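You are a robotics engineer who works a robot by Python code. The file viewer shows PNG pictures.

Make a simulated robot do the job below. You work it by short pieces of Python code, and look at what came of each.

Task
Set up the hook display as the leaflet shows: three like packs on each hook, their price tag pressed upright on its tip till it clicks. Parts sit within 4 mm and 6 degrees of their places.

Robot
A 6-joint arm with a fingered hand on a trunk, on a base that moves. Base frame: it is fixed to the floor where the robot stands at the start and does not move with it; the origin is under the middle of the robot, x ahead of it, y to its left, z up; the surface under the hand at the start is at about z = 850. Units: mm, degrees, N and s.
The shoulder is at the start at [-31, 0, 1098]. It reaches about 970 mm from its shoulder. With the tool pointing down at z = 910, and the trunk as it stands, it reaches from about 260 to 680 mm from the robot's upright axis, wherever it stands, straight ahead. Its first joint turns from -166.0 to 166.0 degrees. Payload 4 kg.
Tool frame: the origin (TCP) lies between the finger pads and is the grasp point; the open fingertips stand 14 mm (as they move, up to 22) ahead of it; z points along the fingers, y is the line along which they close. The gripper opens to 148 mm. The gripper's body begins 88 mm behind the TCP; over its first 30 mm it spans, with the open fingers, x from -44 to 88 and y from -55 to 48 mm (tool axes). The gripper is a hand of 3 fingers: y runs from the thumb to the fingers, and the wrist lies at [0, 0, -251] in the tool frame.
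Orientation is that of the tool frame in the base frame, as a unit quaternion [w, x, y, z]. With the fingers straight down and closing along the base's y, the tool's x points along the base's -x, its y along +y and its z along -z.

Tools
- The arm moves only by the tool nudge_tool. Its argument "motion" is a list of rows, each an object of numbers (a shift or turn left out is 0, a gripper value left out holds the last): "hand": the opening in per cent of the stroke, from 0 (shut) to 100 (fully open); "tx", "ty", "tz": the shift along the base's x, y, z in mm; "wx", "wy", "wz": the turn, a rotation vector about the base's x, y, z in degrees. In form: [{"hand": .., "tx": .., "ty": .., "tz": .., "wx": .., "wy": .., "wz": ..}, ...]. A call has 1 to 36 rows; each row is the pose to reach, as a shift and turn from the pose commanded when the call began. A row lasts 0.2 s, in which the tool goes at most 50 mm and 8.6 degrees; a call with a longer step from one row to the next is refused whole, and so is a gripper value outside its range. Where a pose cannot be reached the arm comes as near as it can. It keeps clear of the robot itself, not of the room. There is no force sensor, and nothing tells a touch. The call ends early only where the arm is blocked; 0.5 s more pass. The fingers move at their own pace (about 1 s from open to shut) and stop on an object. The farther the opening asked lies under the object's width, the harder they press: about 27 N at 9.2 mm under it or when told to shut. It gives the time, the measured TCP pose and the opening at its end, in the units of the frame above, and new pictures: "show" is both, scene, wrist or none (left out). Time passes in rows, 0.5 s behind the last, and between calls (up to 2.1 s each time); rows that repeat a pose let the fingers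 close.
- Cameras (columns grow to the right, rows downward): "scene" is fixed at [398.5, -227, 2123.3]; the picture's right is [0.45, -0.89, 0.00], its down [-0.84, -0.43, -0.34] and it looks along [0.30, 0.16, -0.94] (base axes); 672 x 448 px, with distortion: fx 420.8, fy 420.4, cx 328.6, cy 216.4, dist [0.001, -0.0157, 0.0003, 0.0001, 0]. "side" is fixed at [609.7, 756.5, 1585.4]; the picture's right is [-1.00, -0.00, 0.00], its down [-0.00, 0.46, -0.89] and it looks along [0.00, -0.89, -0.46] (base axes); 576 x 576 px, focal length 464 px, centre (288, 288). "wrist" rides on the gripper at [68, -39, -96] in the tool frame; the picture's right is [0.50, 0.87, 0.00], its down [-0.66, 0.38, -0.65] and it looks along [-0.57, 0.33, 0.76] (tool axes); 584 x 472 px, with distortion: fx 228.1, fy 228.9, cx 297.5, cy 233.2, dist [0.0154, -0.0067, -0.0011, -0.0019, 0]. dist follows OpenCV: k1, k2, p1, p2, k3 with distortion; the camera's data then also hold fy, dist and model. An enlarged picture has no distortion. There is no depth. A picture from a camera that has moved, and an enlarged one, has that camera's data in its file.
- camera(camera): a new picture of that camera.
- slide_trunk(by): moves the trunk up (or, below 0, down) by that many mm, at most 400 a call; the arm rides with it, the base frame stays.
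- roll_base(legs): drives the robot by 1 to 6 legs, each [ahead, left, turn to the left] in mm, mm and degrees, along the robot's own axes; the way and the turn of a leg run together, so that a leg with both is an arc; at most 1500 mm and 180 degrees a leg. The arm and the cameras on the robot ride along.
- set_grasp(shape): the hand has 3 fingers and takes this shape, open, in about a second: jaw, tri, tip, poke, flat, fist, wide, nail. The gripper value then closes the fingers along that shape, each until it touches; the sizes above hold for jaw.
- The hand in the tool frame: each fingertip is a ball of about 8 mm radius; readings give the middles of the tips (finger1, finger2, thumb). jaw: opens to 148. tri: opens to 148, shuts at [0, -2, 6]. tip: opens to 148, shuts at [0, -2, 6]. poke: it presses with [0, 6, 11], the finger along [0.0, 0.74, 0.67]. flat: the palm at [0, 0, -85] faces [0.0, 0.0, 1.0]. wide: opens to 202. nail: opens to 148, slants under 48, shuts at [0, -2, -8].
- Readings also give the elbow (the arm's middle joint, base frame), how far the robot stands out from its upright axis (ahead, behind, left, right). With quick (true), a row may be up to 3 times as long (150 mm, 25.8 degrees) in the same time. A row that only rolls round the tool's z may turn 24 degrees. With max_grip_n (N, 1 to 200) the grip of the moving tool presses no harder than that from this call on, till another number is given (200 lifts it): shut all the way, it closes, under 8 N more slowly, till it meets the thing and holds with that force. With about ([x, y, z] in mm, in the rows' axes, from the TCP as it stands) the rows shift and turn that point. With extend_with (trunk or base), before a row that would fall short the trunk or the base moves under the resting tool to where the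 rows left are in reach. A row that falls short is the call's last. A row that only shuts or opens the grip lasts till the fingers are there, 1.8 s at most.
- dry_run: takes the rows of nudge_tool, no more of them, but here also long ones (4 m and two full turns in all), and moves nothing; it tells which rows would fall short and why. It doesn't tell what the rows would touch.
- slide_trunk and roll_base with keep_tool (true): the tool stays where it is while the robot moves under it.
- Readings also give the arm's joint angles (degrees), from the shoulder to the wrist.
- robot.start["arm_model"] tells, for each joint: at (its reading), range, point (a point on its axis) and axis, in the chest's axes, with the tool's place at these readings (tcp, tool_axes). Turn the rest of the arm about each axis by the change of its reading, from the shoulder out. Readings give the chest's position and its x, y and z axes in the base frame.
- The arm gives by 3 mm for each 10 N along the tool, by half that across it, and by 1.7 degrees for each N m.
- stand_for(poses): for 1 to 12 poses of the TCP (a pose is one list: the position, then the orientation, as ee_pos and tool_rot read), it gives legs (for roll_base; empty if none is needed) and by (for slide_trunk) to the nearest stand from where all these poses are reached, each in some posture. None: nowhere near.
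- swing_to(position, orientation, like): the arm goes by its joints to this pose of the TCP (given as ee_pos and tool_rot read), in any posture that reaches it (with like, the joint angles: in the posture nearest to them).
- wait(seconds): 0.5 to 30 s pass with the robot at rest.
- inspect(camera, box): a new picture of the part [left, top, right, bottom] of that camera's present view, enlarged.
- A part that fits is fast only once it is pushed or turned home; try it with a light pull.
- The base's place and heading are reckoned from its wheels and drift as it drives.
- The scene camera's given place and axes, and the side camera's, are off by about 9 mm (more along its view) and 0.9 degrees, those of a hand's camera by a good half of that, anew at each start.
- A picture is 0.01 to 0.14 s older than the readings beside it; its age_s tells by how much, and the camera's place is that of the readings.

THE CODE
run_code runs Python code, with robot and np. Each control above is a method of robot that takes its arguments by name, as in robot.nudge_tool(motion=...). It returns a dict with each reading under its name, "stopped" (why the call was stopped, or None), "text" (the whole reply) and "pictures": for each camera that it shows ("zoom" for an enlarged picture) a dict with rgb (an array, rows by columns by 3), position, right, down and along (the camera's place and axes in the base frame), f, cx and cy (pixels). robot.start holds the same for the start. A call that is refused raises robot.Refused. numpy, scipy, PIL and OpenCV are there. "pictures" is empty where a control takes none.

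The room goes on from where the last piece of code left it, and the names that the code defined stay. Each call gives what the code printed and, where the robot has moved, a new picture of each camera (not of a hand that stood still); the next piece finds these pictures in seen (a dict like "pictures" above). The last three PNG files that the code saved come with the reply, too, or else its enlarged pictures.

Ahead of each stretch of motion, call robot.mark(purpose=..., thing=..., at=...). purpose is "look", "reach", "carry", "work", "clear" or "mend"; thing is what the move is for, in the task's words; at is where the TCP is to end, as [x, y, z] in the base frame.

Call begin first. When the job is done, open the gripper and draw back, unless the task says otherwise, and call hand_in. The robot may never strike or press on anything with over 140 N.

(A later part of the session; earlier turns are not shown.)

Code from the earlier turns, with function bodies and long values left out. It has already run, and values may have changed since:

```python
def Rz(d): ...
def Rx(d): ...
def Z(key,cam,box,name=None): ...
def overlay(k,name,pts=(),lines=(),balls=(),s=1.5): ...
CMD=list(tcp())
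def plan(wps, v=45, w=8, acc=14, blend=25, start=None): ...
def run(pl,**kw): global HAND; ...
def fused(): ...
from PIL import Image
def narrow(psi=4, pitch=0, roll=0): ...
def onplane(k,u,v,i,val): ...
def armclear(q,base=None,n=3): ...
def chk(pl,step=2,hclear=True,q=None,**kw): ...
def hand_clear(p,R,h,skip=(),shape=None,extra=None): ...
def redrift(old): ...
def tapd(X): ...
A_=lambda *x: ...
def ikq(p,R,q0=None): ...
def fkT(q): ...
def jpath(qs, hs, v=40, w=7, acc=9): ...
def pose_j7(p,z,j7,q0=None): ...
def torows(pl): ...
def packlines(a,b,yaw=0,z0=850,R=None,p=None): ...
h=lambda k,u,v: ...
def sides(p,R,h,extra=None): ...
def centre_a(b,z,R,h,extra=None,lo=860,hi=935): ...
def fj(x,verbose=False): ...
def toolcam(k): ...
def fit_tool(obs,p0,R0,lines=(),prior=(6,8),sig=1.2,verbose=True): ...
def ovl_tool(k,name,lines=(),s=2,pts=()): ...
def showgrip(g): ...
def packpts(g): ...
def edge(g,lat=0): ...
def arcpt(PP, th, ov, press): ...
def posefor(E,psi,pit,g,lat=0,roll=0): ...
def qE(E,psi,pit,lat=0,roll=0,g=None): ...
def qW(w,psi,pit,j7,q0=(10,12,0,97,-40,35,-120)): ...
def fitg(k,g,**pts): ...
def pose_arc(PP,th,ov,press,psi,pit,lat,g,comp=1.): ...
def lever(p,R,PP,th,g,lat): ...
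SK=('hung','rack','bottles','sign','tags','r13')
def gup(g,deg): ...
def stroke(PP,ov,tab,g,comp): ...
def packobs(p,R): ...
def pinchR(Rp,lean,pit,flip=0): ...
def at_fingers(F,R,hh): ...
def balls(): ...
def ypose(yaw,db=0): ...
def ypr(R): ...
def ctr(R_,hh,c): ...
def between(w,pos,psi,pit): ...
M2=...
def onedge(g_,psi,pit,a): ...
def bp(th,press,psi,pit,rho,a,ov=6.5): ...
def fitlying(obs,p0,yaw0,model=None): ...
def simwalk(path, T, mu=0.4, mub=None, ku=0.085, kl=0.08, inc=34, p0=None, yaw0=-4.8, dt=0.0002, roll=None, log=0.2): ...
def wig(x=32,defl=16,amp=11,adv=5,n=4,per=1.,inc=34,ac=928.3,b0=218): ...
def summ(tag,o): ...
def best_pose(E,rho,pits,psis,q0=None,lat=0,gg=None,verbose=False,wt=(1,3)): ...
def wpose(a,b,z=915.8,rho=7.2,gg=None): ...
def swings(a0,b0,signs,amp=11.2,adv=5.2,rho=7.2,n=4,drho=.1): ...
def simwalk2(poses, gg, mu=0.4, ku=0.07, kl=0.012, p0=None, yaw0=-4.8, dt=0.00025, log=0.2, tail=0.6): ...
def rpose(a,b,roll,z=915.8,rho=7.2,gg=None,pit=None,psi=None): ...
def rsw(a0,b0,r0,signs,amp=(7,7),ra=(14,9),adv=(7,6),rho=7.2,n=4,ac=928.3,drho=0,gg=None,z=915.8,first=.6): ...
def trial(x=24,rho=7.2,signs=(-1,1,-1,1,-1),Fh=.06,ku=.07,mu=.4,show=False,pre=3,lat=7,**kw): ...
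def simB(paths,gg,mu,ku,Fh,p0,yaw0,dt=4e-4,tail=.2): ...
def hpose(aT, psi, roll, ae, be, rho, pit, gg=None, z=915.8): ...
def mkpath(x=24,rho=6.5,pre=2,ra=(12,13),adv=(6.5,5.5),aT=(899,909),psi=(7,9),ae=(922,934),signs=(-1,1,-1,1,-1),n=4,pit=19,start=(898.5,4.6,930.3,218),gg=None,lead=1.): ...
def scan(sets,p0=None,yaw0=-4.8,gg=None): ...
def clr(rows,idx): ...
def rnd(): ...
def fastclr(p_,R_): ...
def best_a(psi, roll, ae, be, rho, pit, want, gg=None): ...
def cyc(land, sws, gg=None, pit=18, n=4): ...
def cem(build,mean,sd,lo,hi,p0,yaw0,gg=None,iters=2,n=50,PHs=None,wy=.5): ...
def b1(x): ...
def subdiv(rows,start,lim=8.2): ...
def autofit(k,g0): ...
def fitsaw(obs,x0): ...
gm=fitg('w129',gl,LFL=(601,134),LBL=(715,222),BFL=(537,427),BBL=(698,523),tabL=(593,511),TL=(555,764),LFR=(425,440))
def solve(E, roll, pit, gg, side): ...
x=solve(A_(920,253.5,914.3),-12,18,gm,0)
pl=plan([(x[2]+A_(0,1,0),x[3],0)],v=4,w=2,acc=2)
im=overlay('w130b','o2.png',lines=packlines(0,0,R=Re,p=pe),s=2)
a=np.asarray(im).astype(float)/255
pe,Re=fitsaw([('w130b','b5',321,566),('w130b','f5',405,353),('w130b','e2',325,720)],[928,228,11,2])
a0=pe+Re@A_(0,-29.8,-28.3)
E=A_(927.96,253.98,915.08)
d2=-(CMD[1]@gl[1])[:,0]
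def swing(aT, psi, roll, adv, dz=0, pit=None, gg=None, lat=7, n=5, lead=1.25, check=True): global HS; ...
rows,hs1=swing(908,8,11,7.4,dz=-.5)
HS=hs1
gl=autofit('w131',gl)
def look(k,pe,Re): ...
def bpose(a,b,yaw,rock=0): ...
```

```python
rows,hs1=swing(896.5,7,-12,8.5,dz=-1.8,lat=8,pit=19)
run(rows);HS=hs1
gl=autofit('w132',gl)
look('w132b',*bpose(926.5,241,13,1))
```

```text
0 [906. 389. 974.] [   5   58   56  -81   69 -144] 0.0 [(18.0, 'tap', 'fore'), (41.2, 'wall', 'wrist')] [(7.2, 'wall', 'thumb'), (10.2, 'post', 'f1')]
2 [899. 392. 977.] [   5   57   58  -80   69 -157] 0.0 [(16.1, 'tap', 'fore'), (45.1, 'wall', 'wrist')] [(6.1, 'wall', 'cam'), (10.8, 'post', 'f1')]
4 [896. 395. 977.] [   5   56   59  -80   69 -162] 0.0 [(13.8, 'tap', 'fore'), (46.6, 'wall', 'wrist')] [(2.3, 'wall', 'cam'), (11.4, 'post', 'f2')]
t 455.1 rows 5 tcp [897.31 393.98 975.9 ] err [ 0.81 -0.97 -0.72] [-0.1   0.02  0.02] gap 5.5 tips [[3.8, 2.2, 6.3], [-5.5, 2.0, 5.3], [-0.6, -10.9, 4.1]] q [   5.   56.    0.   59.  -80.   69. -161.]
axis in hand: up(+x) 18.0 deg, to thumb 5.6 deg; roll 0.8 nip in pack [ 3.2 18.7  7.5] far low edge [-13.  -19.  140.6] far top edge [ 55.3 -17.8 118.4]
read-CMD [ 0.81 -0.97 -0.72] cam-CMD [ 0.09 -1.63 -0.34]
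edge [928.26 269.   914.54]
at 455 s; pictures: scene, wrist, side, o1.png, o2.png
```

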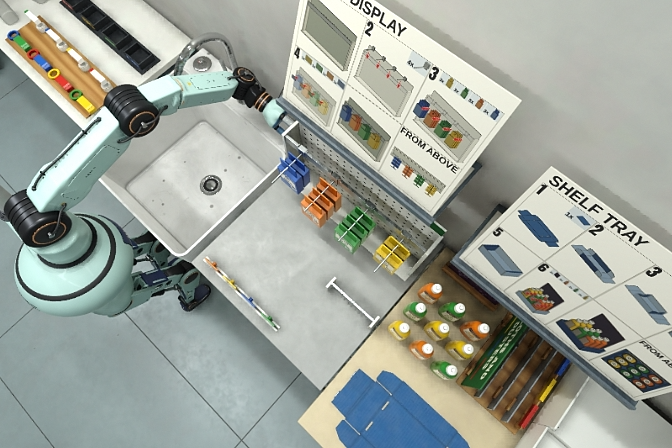

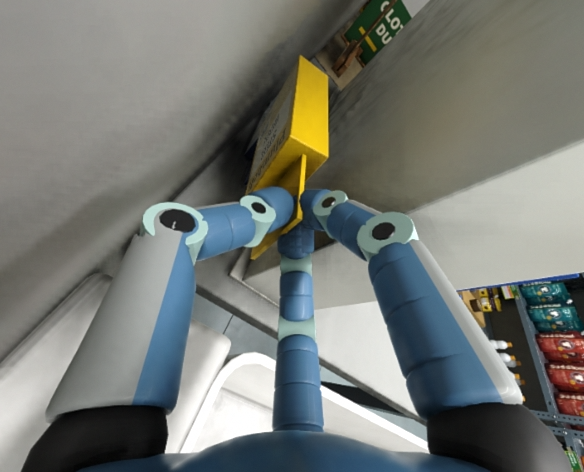

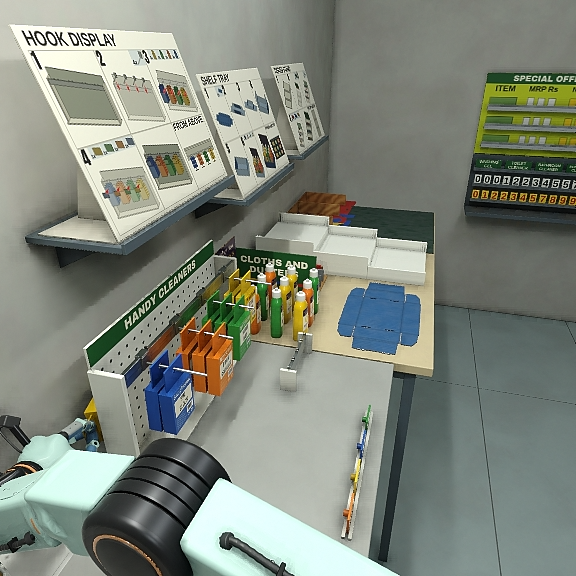

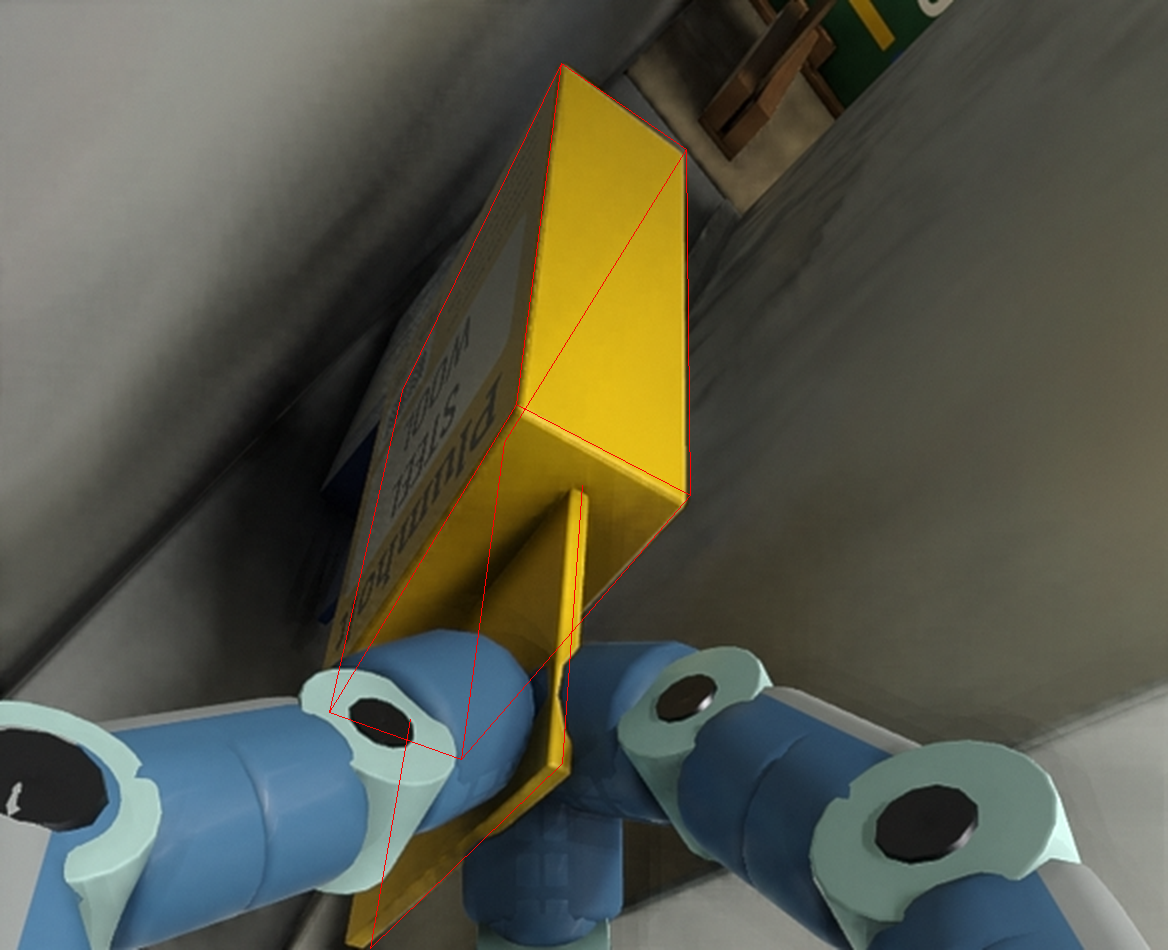

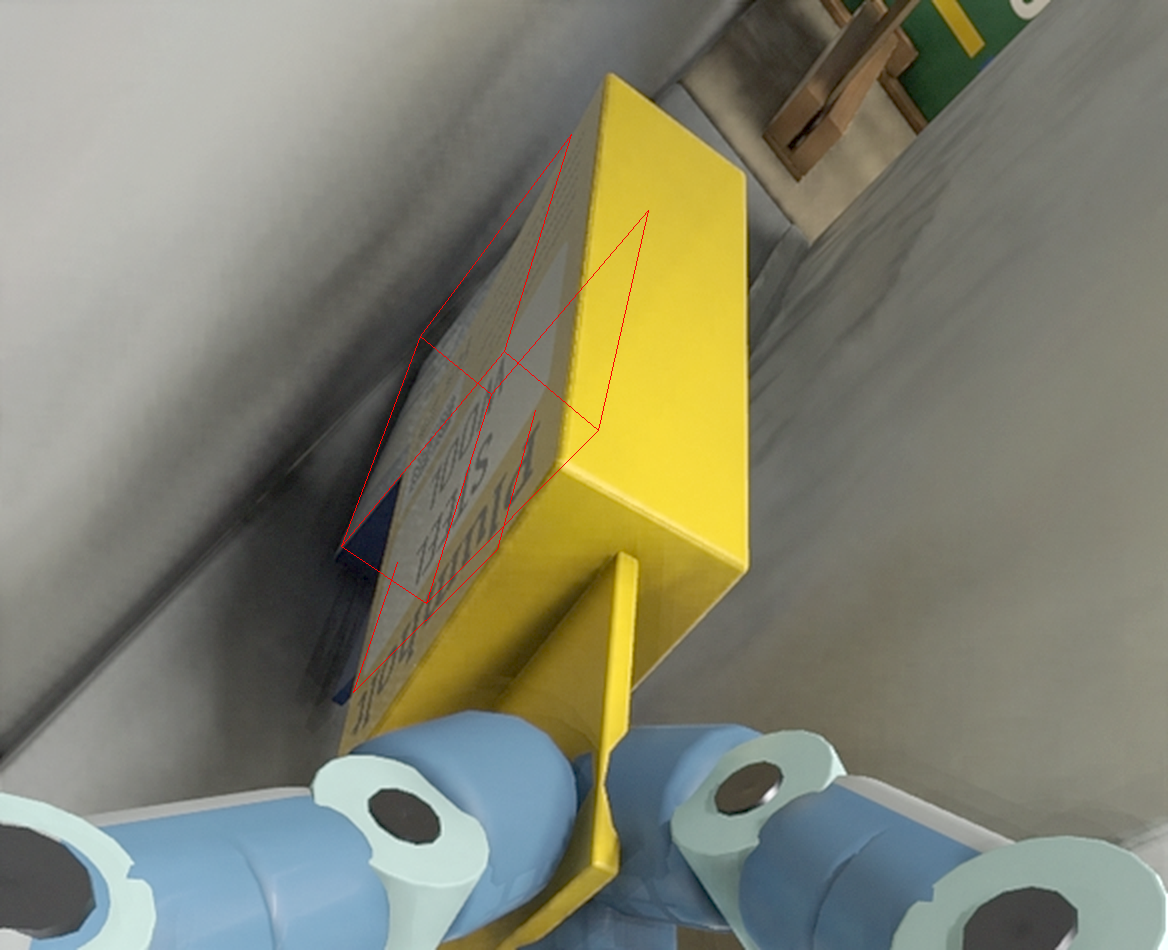

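```python
def contact(pe,Re,gl,p_=None):
    E=(CMD[0]+A_(0,-1.2,-.4) if p_ is None else p_)+CMD[1]@edge(gl,0);a0=pe+Re@A_(0,-29.8,-28.3);d2=-(CMD[1]@gl[1])[:,0];print('x,lat',np.linalg.lstsq(np.c_[Re[:,2],-d2],E-a0,rcond=None)[0],'tab end',pe+Re@A_(0,0,15.6))
pe,Re=fitsaw([('w132b','b5',335,553),('w132b','f5',425,362),('w132b','e2',332,698),('w132b','e1',341,706)],[928,240,11,2])
print('far plate corner',onplane(*h('w132b',790,222),2,856));contact(pe,Re,gl)
for aT,psi,roll,pit,adv in [(905,10,13,21,7),(905,11,13,22,7),(893,8.5,-12,22,14),(892,9.5,-12,23,14),(903,12,13,25,21),(890,11,-12,26,28),(892,10,-10,27,28)]:
    R_=narrow(psi,pit,roll);p_=CMD[0]+CMD[1]@edge(gl,7)+A_(0,adv,0)-R_@edge(gl,7);p_[0]=aT;print(aT,psi,roll,pit,np.round(p_+R_@edge(gl,0),1));chk([(p_,R_,0)],1,skip=SK)
```

```text
pivot a,b,yaw,rock [926.  246.8   9.8  -0.1] rms 1.11 sd [0.4 0.6 0.4 0.6]
far plate corner [ 881.7  -117.47  856.  ]
x,lat [21.07 -5.73] tab end [918.5  290.03 885.98]
905 10 13 21 [948.4 276.6 917.9]
0 [905. 399. 976.] [   5   55   60  -80   65 -138] 0.0 [(14.6, 'tap', 'fore'), (50.0, 'wall', 'wrist')] [(9.8, 'wall', 'thumb'), (13.7, 'post', 'f1')]
905 11 13 22 [950.3 276.7 917.9]
0 [905. 398. 978.] [   5   54   62  -79   64 -138] 0.0 [(18.2, 'tap', 'fore'), (53.7, 'wall', 'wrist')] [(10.4, 'wall', 'thumb'), (12.1, 'post', 'f1')]
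893 8.5 -12 22 [927.1 284.5 915.1]
0 [893. 405. 983.] [   5   53   63  -78   66 -162] 0.0 [(12.0, 'tap', 'fore'), (55.6, 'wall', 'wrist')] [(6.9, 'wall', 'cam'), (14.7, 'post', 'f1')]
892 9.5 -12 23 [928.  284.7 915.2]
0 [892. 403. 985.] [   5   52   65  -78   65 -163] 0.0 [(15.8, 'tap', 'fore'), (60.4, 'wall', 'wrist')] [(8.9, 'wall', 'cam'), (12.8, 'post', 'f1')]
903 12 13 25 [949.7 290.7 917.9]
0 [903. 407. 985.] [   5   51   64  -76   62 -140] 0.0 [(16.6, 'tap', 'fore'), (58.9, 'wall', 'wrist')] [(12.8, 'wall', 'thumb'), (17.5, 'post', 'f1')]
890 11 -12 26 [928.3 298.9 915.2]
0 [890. 413. 992.] [   5   49   67  -75   62 -165] 0.0 [(14.4, 'tap', 'fore'), (67.5, 'wall', 'wrist')] [(11.7, 'wall', 'cam'), (17.5, 'post', 'f1')]
892 10 -10 27 [928.7 298.7 915.5]
0 [892. 412. 994.] [   5   49   65  -73   63 -165] 0.0 [(15.5, 'tap', 'fore'), (62.1, 'wall', 'wrist')] [(10.5, 'wall', 'cam'), (18.0, 'post', 'f1')]
at 455 s; pictures: none, as the robot has not moved
```

```python
def cycle(sws):
    global HS
    sv=(CMD[0].copy(),CMD[1].copy(),list(HS));allr=[]
    for a in sws:
        rows,hs1=swing(*a[:4],dz=a[4],pit=a[5],check=False);allr+=rows;CMD[0],CMD[1]=rows[-1][0].copy(),rows[-1][1].copy();HS=hs1;print('nominal edge',np.round(CMD[0]+CMD[1]@edge(gl,0),1))
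    hsn=list(HS);CMD[0],CMD[1],HS=sv[0],sv[1],sv[2];chk(allr,3,skip=SK);return allr,hsn
rows,hs1=cycle([(902.5,10,12,8.5,-.8,22),(888,8.5,-11.5,9,-.6,25)])
```

```text
nominal edge [945.5 278.1 917. ]
nominal edge [921.7 288.1 913.9]
0 [898. 396. 977.] [   5   56   60  -80   68 -157] 0.0 [(14.2, 'tap', 'fore'), (47.8, 'wall', 'wrist')] [(7.9, 'wall', 'cam'), (11.9, 'post', 'f1')]
3 [902. 398. 978.] [   5   54   61  -79   65 -139] 0.0 [(17.1, 'tap', 'fore'), (52.4, 'wall', 'wrist')] [(11.0, 'post', 'f1'), (12.1, 'wall', 'thumb')]
6 [895. 401. 983.] [   5   52   63  -77   65 -152] 0.0 [(17.4, 'tap', 'fore'), (56.3, 'wall', 'wrist')] [(11.1, 'post', 'f1'), (12.6, 'panel', 'f1')]
9 [888. 405. 988.] [   5   51   64  -75   65 -164] 0.0 [(16.7, 'tap', 'fore'), (60.4, 'wall', 'wrist')] [(10.4, 'post', 'f1'), (11.6, 'post', 'f2')]
at 455 s; pictures: none, as the robot has not moved
```

```python
run(rows);HS=hs1
gl=autofit('w133',gl)
look('w133b',*bpose(926,262,13,1))
```

```text
t 457.4 rows 10 tcp [887.66 402.29 987.1 ] err [-0.34 -2.55 -1.17] [-0.37  0.03 -0.09] gap 5.5 tips [[3.8, 2.2, 6.3], [-5.5, 2.0, 5.3], [-0.6, -10.9, 4.1]] q [   5.   51.    0.   65.  -75.   65. -164.]
axis in hand: up(+x) 18.4 deg, to thumb 5.8 deg; roll 2.3 nip in pack [ 3.9 17.1  8.4] far low edge [-10.6 -18.8 141.1] far top edge [ 57.5 -19.5 118.3]
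read-CMD [-0.34 -2.55 -1.17] cam-CMD [ 0.55 -2.21 -1.04]
edge [922.3  284.32 914.73]
at 457 s; pictures: scene, wrist, side, o1.png, o2.png
```

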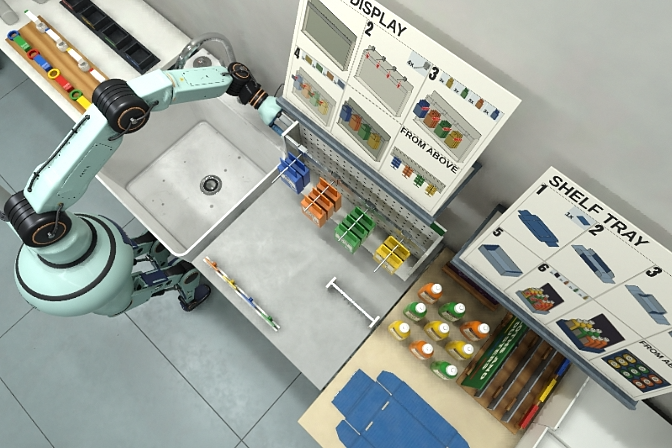

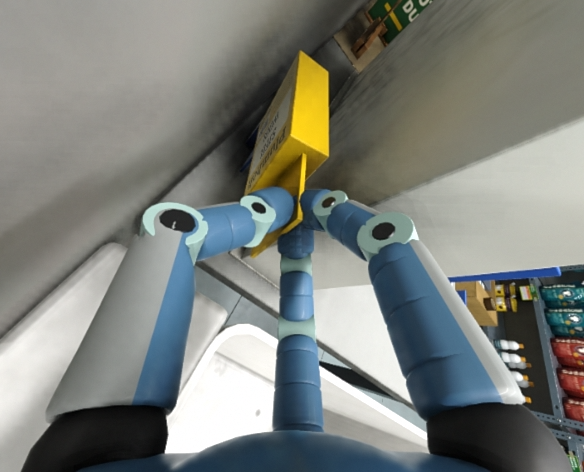

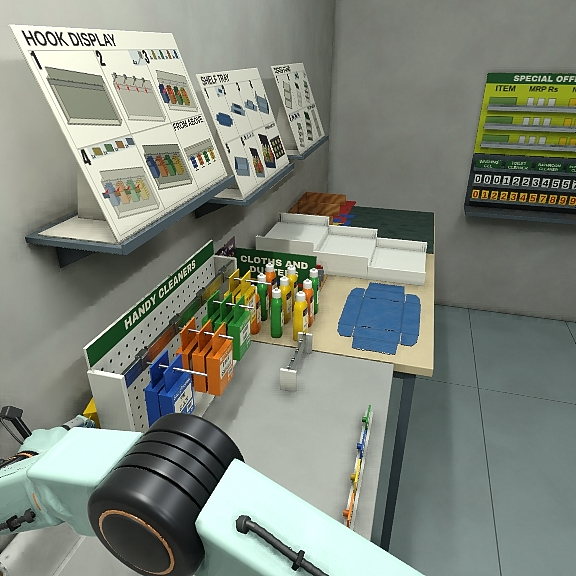

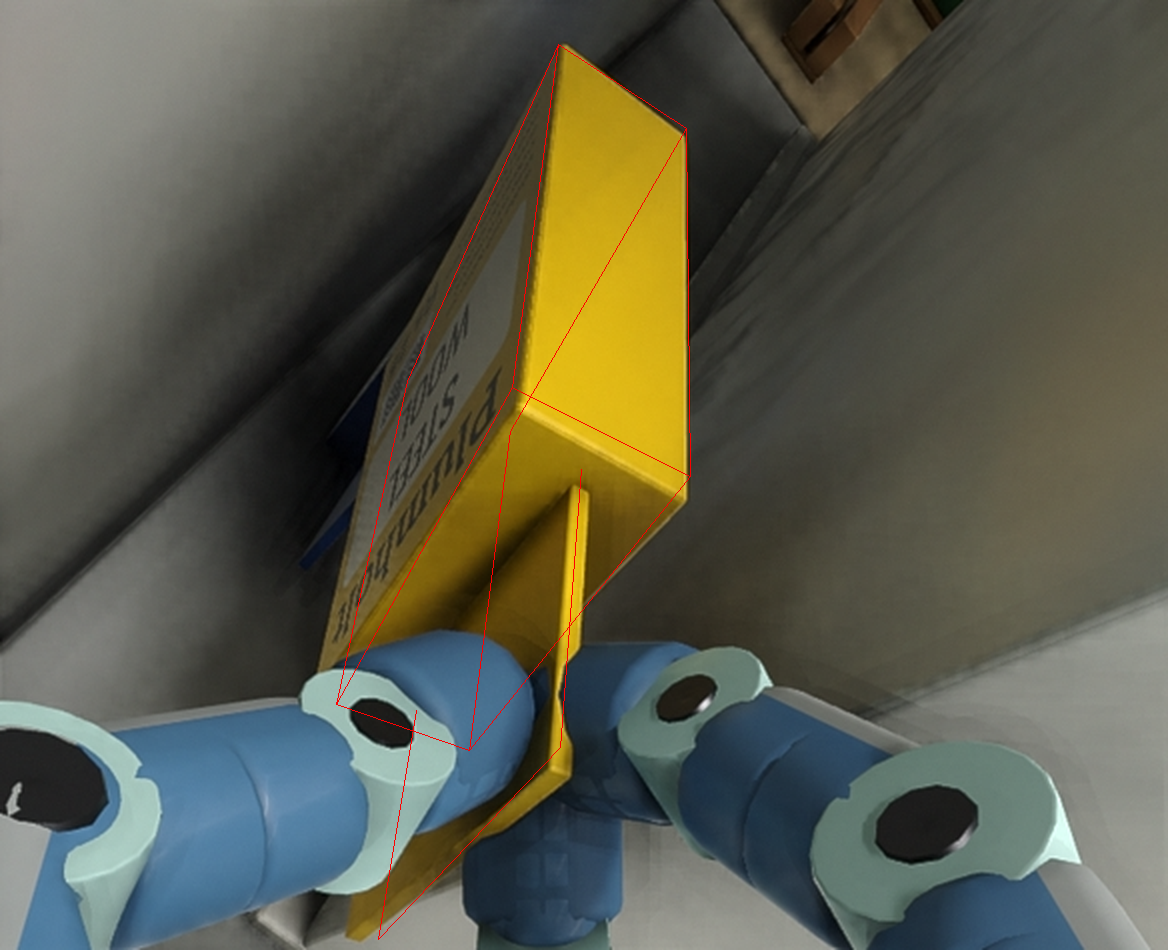

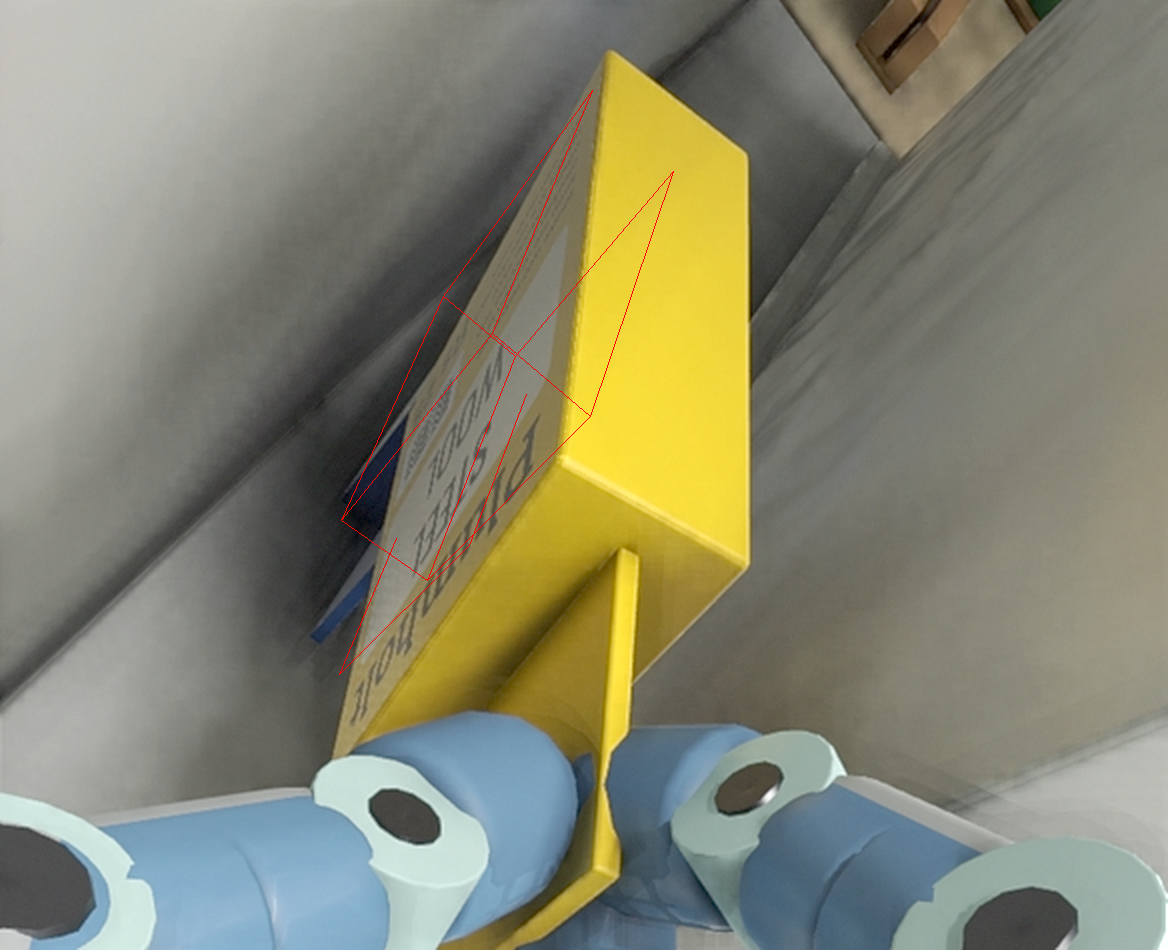

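```python
gl=fitg('w133',gup(gm,3),LFL=(563,43),LBL=(686,133),BFL=(520,403),BBL=(687,499),tabL=(577,487),TL=(559,772),TR=(354,936))
pe,Re=fitsaw([('w133b','b5',343,498),('w133b','e2',309,634),('w133b','e1',319,642)],[928,255,5,1])
print('far plate corner',onplane(*h('w133b',880,140),2,856),'near',onplane(*h('w133',258,917),2,856));contact(pe,Re,gl,CMD[0]+A_(0,-2.3,-1.1))
im=overlay('w133b','o2.png',lines=packlines(0,0,R=Re,p=pe),s=2)
```

```text
in hand [-16.2  -8.1  18.8] dx [ 0.3 -1.4  0.9  5.9  1.2 -0.5] rms 0.78 sd [0.3 0.2 0.7 0.3 0.2 0.4]
axis in hand: up(+x) 19.7 deg, to thumb 6.5 deg; roll -1.5 nip in pack [ 3.4 20.1  7.9] far low edge [-10.  -24.  141.1] far top edge [ 57.5 -19.1 117.3]
pivot a,b,yaw,rock [929.  257.7   4.7   1.7] rms 0.25 sd [0.7 1.  1.1 1.7]
far plate corner [ 881.42 -122.13  856.  ] near [883.1  386.36 856.  ]
x,lat [25.65 -0.63] tab end [925.3  302.47 884.62]
at 457 s; pictures: o2.png
```

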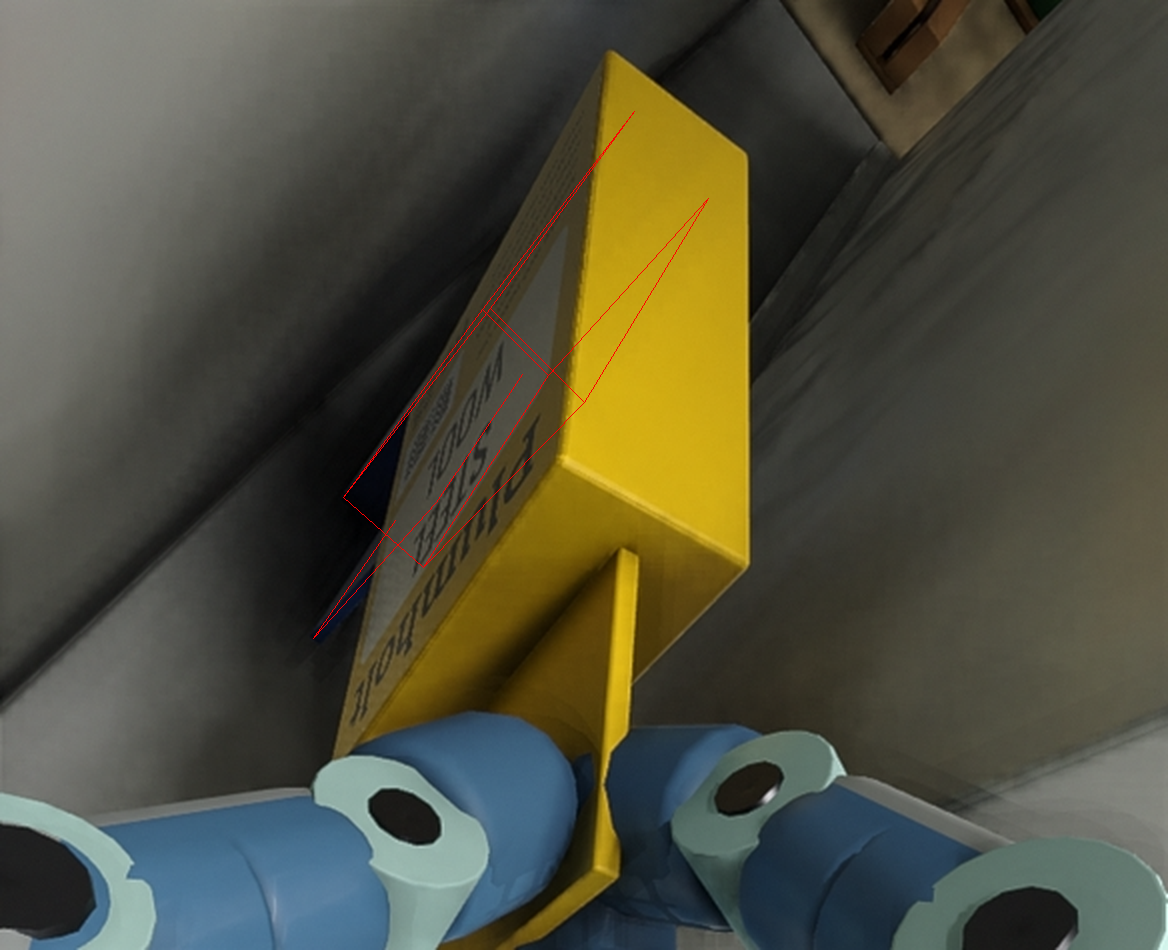

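```python
rows,hs1=cycle([(879,8.5,-11.5,4,-.5,26.5),(886,11,7,7,-.3,28),(872,11.5,-11,8,-.3,29.5)])
for r in rows[4::5]: print(hand_clear(r[0],r[1],0,extra=packpts(gl),skip=SK)[:4])
```

```text
nominal edge [918.  291.7 914.9]
nominal edge [933.7 297.9 916.6]
nominal edge [916.3 307.  914.5]
0 [886. 405. 989.] [   5   50   65  -75   65 -164] 0.0 [(17.0, 'tap', 'fore'), (62.2, 'wall', 'wrist')] [(9.2, 'post', 'f1'), (10.5, 'panel', 'f1')]
3 [879. 406. 991.] [   5   49   67  -74   64 -164] 0.0 [(19.3, 'tap', 'fore'), (68.8, 'wall', 'wrist')] [(5.3, 'post', 'f1'), (7.1, 'panel', 'f1')]
6 [882. 409. 990.] [   5   48   68  -74   62 -155] 0.0 [(19.4, 'tap', 'fore'), (70.0, 'wall', 'wrist')] [(8.8, 'post', 'f1'), (10.5, 'panel', 'f1')]
9 [886. 412. 989.] [   5   48   68  -73   61 -147] 0.0 [(19.0, 'tap', 'fore'), (71.0, 'wall', 'wrist')] [(13.1, 'post', 'f1'), (14.8, 'panel', 'f1')]
12 [875. 414. 995.] [   5   45   72  -73   60 -160] 0.0 [(21.0, 'tap', 'fore'), (82.8, 'wall', 'wrist')] [(11.1, 'post', 'f1'), (13.1, 'panel', 'f1')]
14 [872. 416. 996.] [   5   44   73  -73   60 -164] 0.0 [(20.3, 'tap', 'fore'), (85.9, 'wall', 'wrist')] [(13.3, 'post', 'f1'), (15.3, 'panel', 'f1')]
[(6.0, 'post', 'f1'), (6.2, 'panel', 'pack'), (7.8, 'panel', 'f1'), (8.5, 'post', 'pack')]
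[(13.1, 'post', 'f1'), (14.8, 'panel', 'f1'), (15.6, 'wall', 'pack'), (16.4, 'panel', 'pack')]
[(0.8, 'panel', 'pack'), (0.8, 'post', 'pack'), (13.3, 'post', 'f1'), (15.3, 'panel', 'f1')]
at 457 s; pictures: none, as the robot has not moved
```

```python
rows,hs1=cycle([(880,8,-11.5,4,-.5,26.5),(886,11,7,7,-.3,28),(876.5,9.3,-10.5,8,-.3,29.5)])
print(hand_clear(rows[-1][0],rows[-1][1],0,extra=packpts(gl),skip=SK)[:2])
run(rows);HS=hs1;fused()
Z('w134','wrist',[230,40,380,260]);ovl_tool('w134','o1.png',lines=packlines(0,0,R=gl[1],p=gl[0]))
look('w134b',*bpose(929,274,12,1))
```

```text
nominal edge [918.  291.6 914.9]
nominal edge [933.7 297.9 916.6]
nominal edge [916.7 306.7 914.5]
0 [886. 405. 989.] [   5   50   65  -75   65 -164] 0.0 [(16.9, 'tap', 'fore'), (61.6, 'wall', 'wrist')] [(9.4, 'post', 'f1'), (10.7, 'panel', 'f1')]
3 [880. 406. 991.] [   5   49   66  -73   64 -164] 0.0 [(18.4, 'tap', 'fore'), (66.0, 'wall', 'wrist')] [(6.0, 'post', 'f1'), (7.7, 'panel', 'f1')]
6 [883. 409. 990.] [   5   48   67  -73   63 -155] 0.0 [(18.8, 'tap', 'fore'), (68.6, 'wall', 'wrist')] [(9.2, 'post', 'f1'), (10.9, 'panel', 'f1')]
9 [886. 412. 989.] [   5   48   68  -73   61 -147] 0.0 [(19.0, 'tap', 'fore'), (71.0, 'wall', 'wrist')] [(13.1, 'post', 'f1'), (14.8, 'panel', 'f1')]
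12 [879. 415. 995.] [   5   47   69  -71   62 -161] 0.0 [(18.5, 'tap', 'fore'), (73.3, 'wall', 'wrist')] [(12.9, 'post', 'f1'), (14.8, 'panel', 'f1')]
14 [876. 417. 996.] [   5   46   69  -71   62 -165] 0.0 [(16.7, 'tap', 'fore'), (73.9, 'wall', 'wrist')] [(15.1, 'post', 'f1'), (17.1, 'panel', 'f1')]
[(4.4, 'post', 'pack'), (4.6, 'panel', 'pack')]
t 460.8 rows 15 tcp [875.77 417.86 995.3 ] err [-0.73  0.36 -1.08] [-0.21 -0.07  0.25] gap 5.5 tips [[3.8, 2.2, 6.3], [-5.5, 2.0, 5.3], [-0.6, -10.9, 4.1]] q [   5.   46.    0.   70.  -71.   62. -164.]
read-CMD [-0.73  0.36 -1.08] cam-CMD [ 0.37 -1.24 -1.82]
at 461 s; pictures: scene, wrist, side, o1.png, o2.png
```

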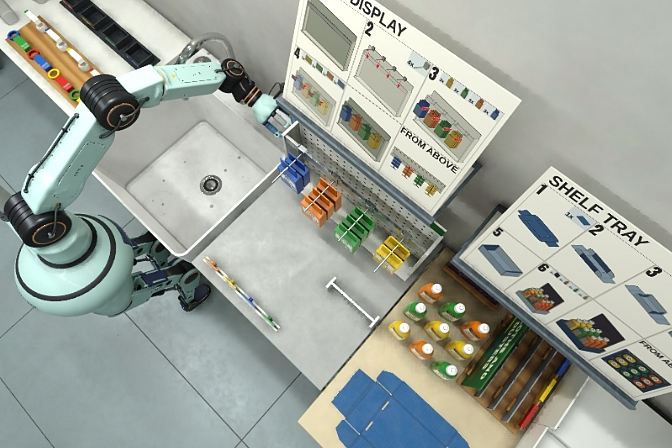

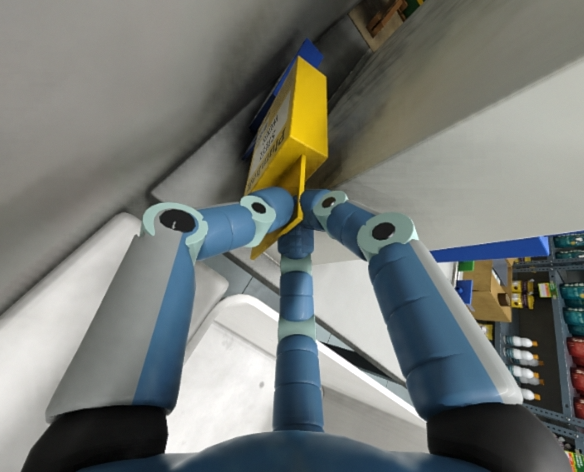

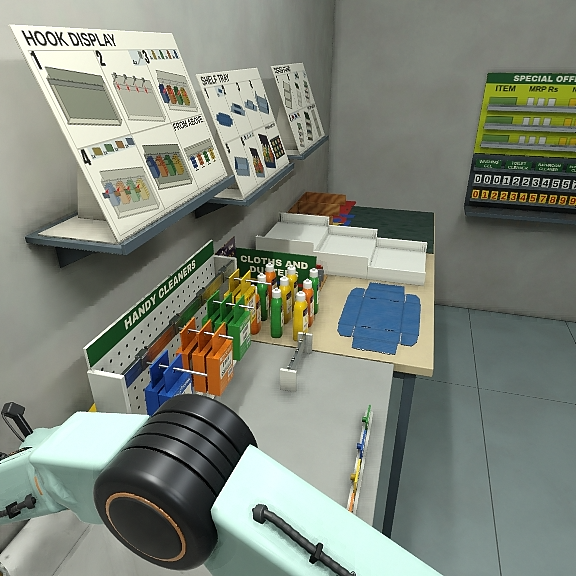

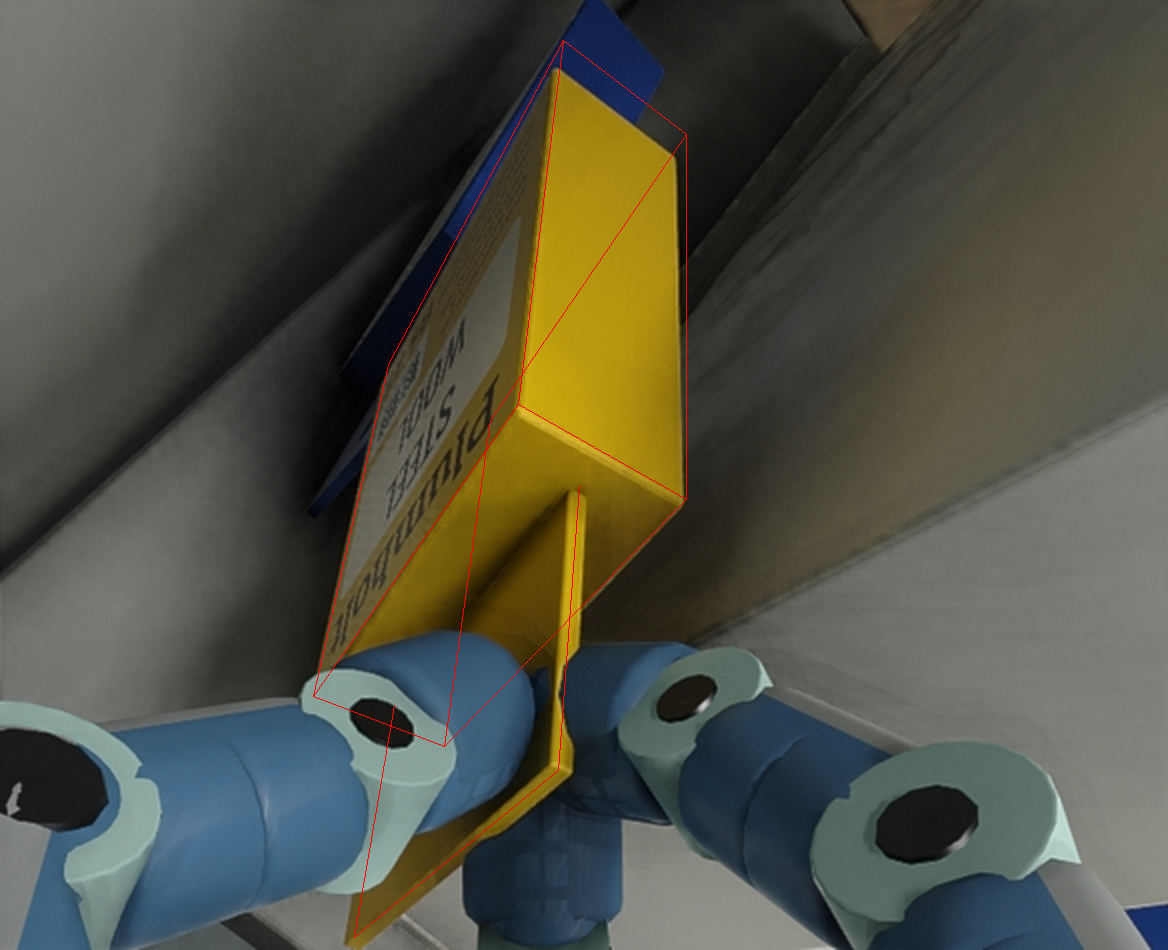

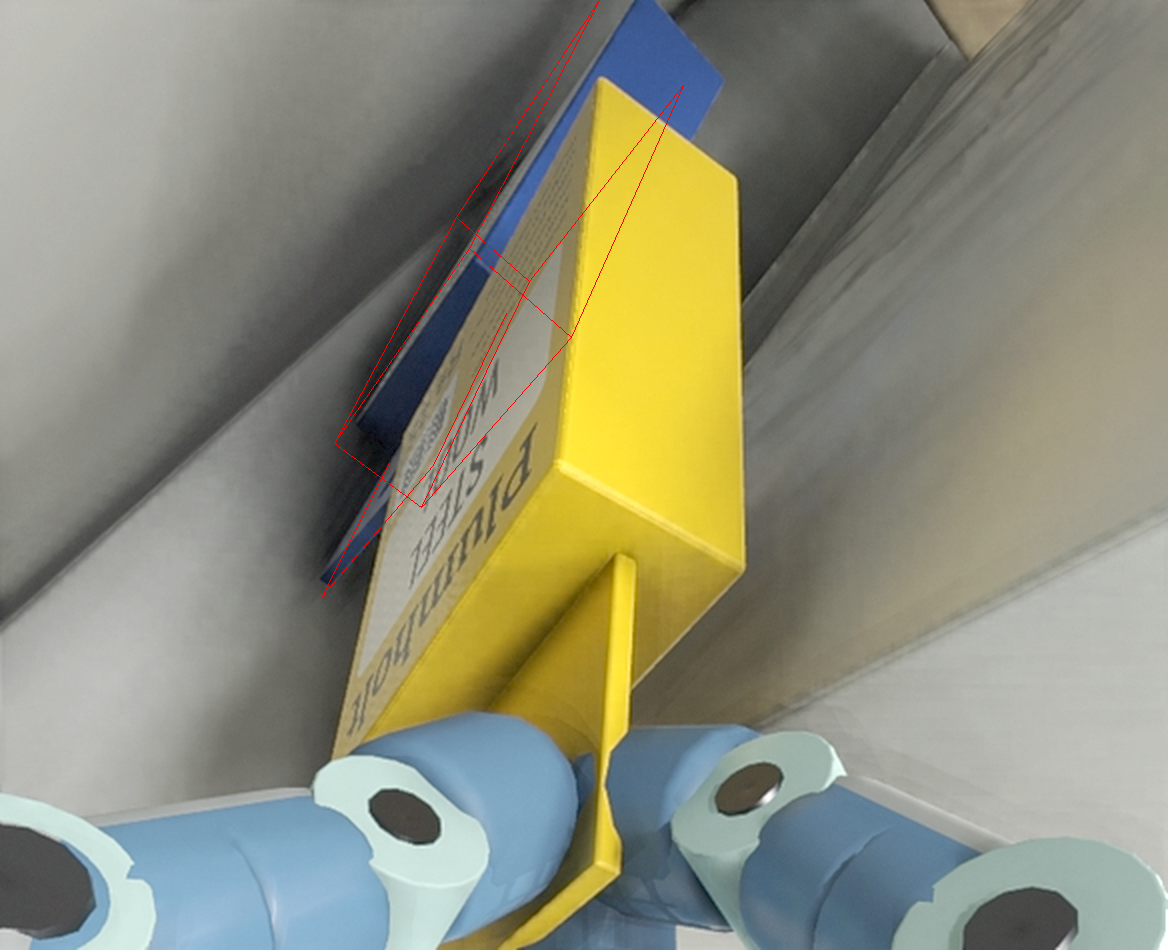

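```python
gl=fitg('w134',gl,LFL=(556,66),LBL=(677,156),BFL=(517,407),BBL=(684,502),tabL=(575,492),TL=(562,772),TR=(354,943))
pe,Re=fitsaw([('w134b','b5',356,421),('w134b','e2',320,578),('w134b','e1',330,586),('w134b','b4',479,257),('w134b','f3',724,78)],[928,268,9,6])
print('far plate corner',onplane(*h('w134b',948,42),2,856));contact(pe,Re,gl,CMD[0]+A_(-.2,-.5,-1.4))
im=overlay('w134b','o2.png',lines=packlines(0,0,R=Re,p=pe),s=2)
```

```text
in hand [-16.6  -7.8  18.6] dx [-0.5  0.3 -0.2 -0.2 -1.7 -0.1] rms 0.99 sd [0.4 0.2 0.7 0.3 0.2 0.4]
axis in hand: up(+x) 18.1 deg, to thumb 6.3 deg; roll -1.6 nip in pack [ 3.2 20.2  8. ] far low edge [-14.1 -23.2 141.1] far top edge [ 54.1 -18.5 119.2]
pivot a,b,yaw,rock [928.5 265.9   9.2   7.1] rms 1.08 sd [0.3 0.6 0.4 0.7]
far plate corner [ 882.33 -120.03  856.  ]
x,lat [37.3  7. ] tab end [920.85 313.27 880.21]
at 461 s; pictures: o2.png
```

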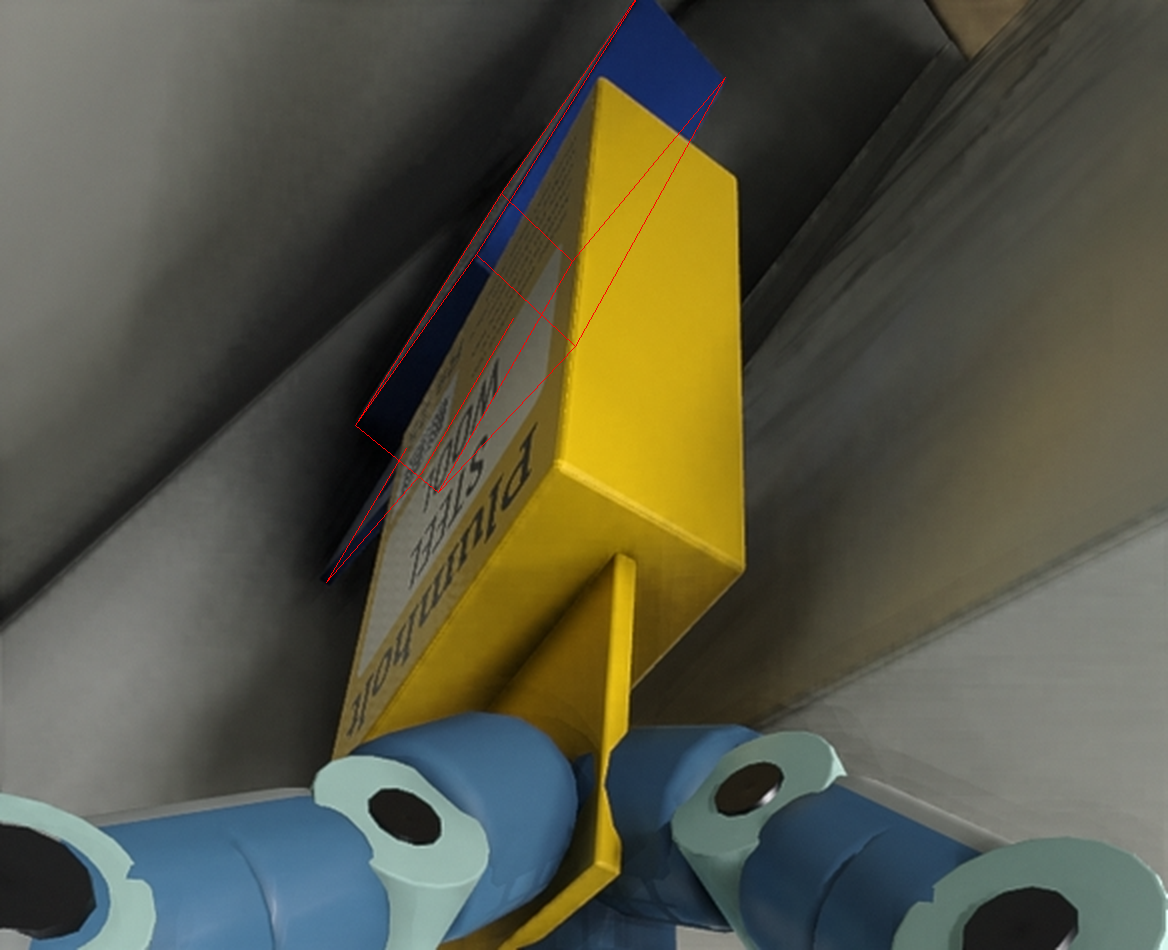

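```python
rows,hs1=cycle([(884,11.5,9,1.5,.5,29.5),(875,10.3,-10,6,0,30.5)])
print(hand_clear(rows[-1][0],rows[-1][1],0,extra=packpts(gl),skip=SK)[:2])
gu=gup(gl,-6)
for E,roll in ((A_(941,300,935),0),(A_(941,295,895),-3),(A_(926,296,895),-3)):
    print(E)
    for pit in (26,30,34):
        for psi in (10,13,16,19,22):
            p_,R_=posefor(E,psi,pit,gu,0,roll);q,e=ikq(p_,R_);hc=hand_clear(p_,R_,0,extra=packpts(gu),skip=SK)[0];ac=armclear(q,n=1)[0]
            if hc[0]>1 and ac[0]>11 and q[6]>-169: print('   ',pit,psi,np.round(p_),round(q[6]),ac,hc)
```

```text
nominal edge [932.1 309.  913.7]
nominal edge [915.2 316.  911.7]
0 [878. 418. 996.] [   5   46   69  -71   62 -161] 0.0 [(16.7, 'tap', 'fore'), (74.1, 'wall', 'wrist')] [(15.6, 'post', 'f1'), (17.6, 'panel', 'f1')]
3 [884. 419. 992.] [   5   47   69  -72   60 -146] 0.0 [(16.7, 'tap', 'fore'), (74.4, 'wall', 'wrist')] [(18.2, 'post', 'f1'), (20.1, 'panel', 'f1')]
6 [880. 420. 996.] [   5   46   70  -71   61 -155] 0.0 [(16.2, 'tap', 'fore'), (76.7, 'wall', 'wrist')] [(18.4, 'post', 'f1'), (20.4, 'panel', 'f1')]
9 [875. 423. 999.] [   5   45   71  -70   61 -165] 0.0 [(15.2, 'tap', 'fore'), (78.8, 'wall', 'wrist')] [(20.3, 'post', 'f1'), (22.3, 'panel', 'f1')]
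[(5.2, 'post', 'pack'), (5.7, 'panel', 'pack')]
[941. 300. 935.]
    26 10 [ 899.  407. 1021.] -158 (19.2, 'tap', 'fore') (8.1, 'wall', 'pack')
    26 13 [ 893.  404. 1021.] -156 (24.3, 'tap', 'fore') (8.3, 'wall', 'pack')
    26 16 [ 888.  402. 1021.] -153 (31.3, 'tap', 'fore') (5.7, 'post', 'f1')
    30 10 [ 900.  401. 1029.] -163 (31.9, 'tap', 'fore') (8.1, 'wall', 'pack')
    30 13 [ 894.  398. 1029.] -162 (37.1, 'tap', 'fore') (5.9, 'post', 'f1')
[941. 295. 895.]
    26 10 [900. 401. 982.] -158 (21.4, 'tap', 'fore') (6.1, 'wall', 'pack')
    26 13 [895. 399. 982.] -155 (25.9, 'tap', 'fore') (5.4, 'wall', 'pack')
    26 16 [889. 397. 982.] -152 (33.0, 'tap', 'fore') (2.8, 'post', 'f1')
    30 10 [901. 395. 990.] -163 (32.8, 'tap', 'fore') (5.3, 'wall', 'pack')
    30 13 [896. 393. 990.] -161 (38.2, 'tap', 'fore') (4.2, 'post', 'f1')
[926. 296. 895.]
    26 10 [885. 402. 982.] -155 (21.3, 'tap', 'fore') (5.6, 'post', 'f1')
at 461 s; pictures: none, as the robot has not moved
```

```python
rows,hs1=cycle([(887,11.3,9,1.5,.5,29.5),(876,10.3,-10,5.5,0,30.5)])
p_,R_=posefor(A_(917,313,930),10.5,30,gu,0,-4)
lift=plan([(p_,R_,0)],v=9,w=4,acc=4,start=rows[-1][:2]);chk(lift,2,extra=packpts(gu),skip=SK)
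run(rows+lift);HS=[10.5,-4,30];fused()
Z('w135','wrist',[230,40,380,260]);ovl_tool('w135','o1.png',lines=packlines(0,0,R=gu[1],p=gu[0]))
look('w135b',*bpose(928.5,275,10,0))
```

```text
nominal edge [934.7 309.  913.7]
nominal edge [916.2 315.5 911.7]
0 [879. 418. 996.] [   5   46   69  -71   62 -161] 0.0 [(16.6, 'tap', 'fore'), (73.3, 'wall', 'wrist')] [(15.8, 'post', 'f1'), (17.8, 'panel', 'f1')]
3 [887. 419. 992.] [   5   47   68  -71   61 -146] 0.0 [(16.5, 'tap', 'fore'), (70.9, 'wall', 'wrist')] [(19.5, 'post', 'f1'), (21.3, 'panel', 'f1')]
6 [882. 420. 996.] [   5   46   69  -71   61 -156] 0.0 [(16.1, 'tap', 'fore'), (74.4, 'wall', 'wrist')] [(18.8, 'post', 'f1'), (20.7, 'panel', 'f1')]
9 [876. 422. 999.] [   5   45   70  -70   61 -165] 0.0 [(15.5, 'tap', 'fore'), (77.9, 'wall', 'wrist')] [(19.9, 'post', 'f1'), (21.9, 'panel', 'f1')]
0 [ 876.  421. 1002.] [   5   45   70  -70   61 -165] 0.0 [(16.4, 'tap', 'fore'), (78.0, 'wall', 'wrist')] [(6.5, 'post', 'pack'), (7.0, 'panel', 'pack')]
2 [ 877.  416. 1017.] [   5   44   70  -70   61 -163] 0.0 [(21.7, 'tap', 'fore'), (78.6, 'wall', 'wrist')] [(7.4, 'post', 'pack'), (8.0, 'panel', 'pack')]
4 [ 877.  413. 1025.] [   6   43   69  -70   61 -162] 0.0 [(24.9, 'tap', 'fore'), (78.9, 'wall', 'wrist')] [(8.1, 'post', 'pack'), (8.6, 'panel', 'pack')]
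t 464.1 rows 15 tcp [ 875.07  412.29 1024.3 ] err [-1.88 -0.46 -0.93] [-0.2  -0.09  0.2 ] gap 5.5 tips [[3.8, 2.2, 6.3], [-5.5, 2.0, 5.3], [-0.6, -10.9, 4.1]] q [   6.   43.    0.   70.  -70.   61. -162.]
read-CMD [-1.88 -0.46 -0.93] cam-CMD [-0.42 -2.99  0.58]
at 464 s; pictures: scene, wrist, side, o1.png, o2.png
```

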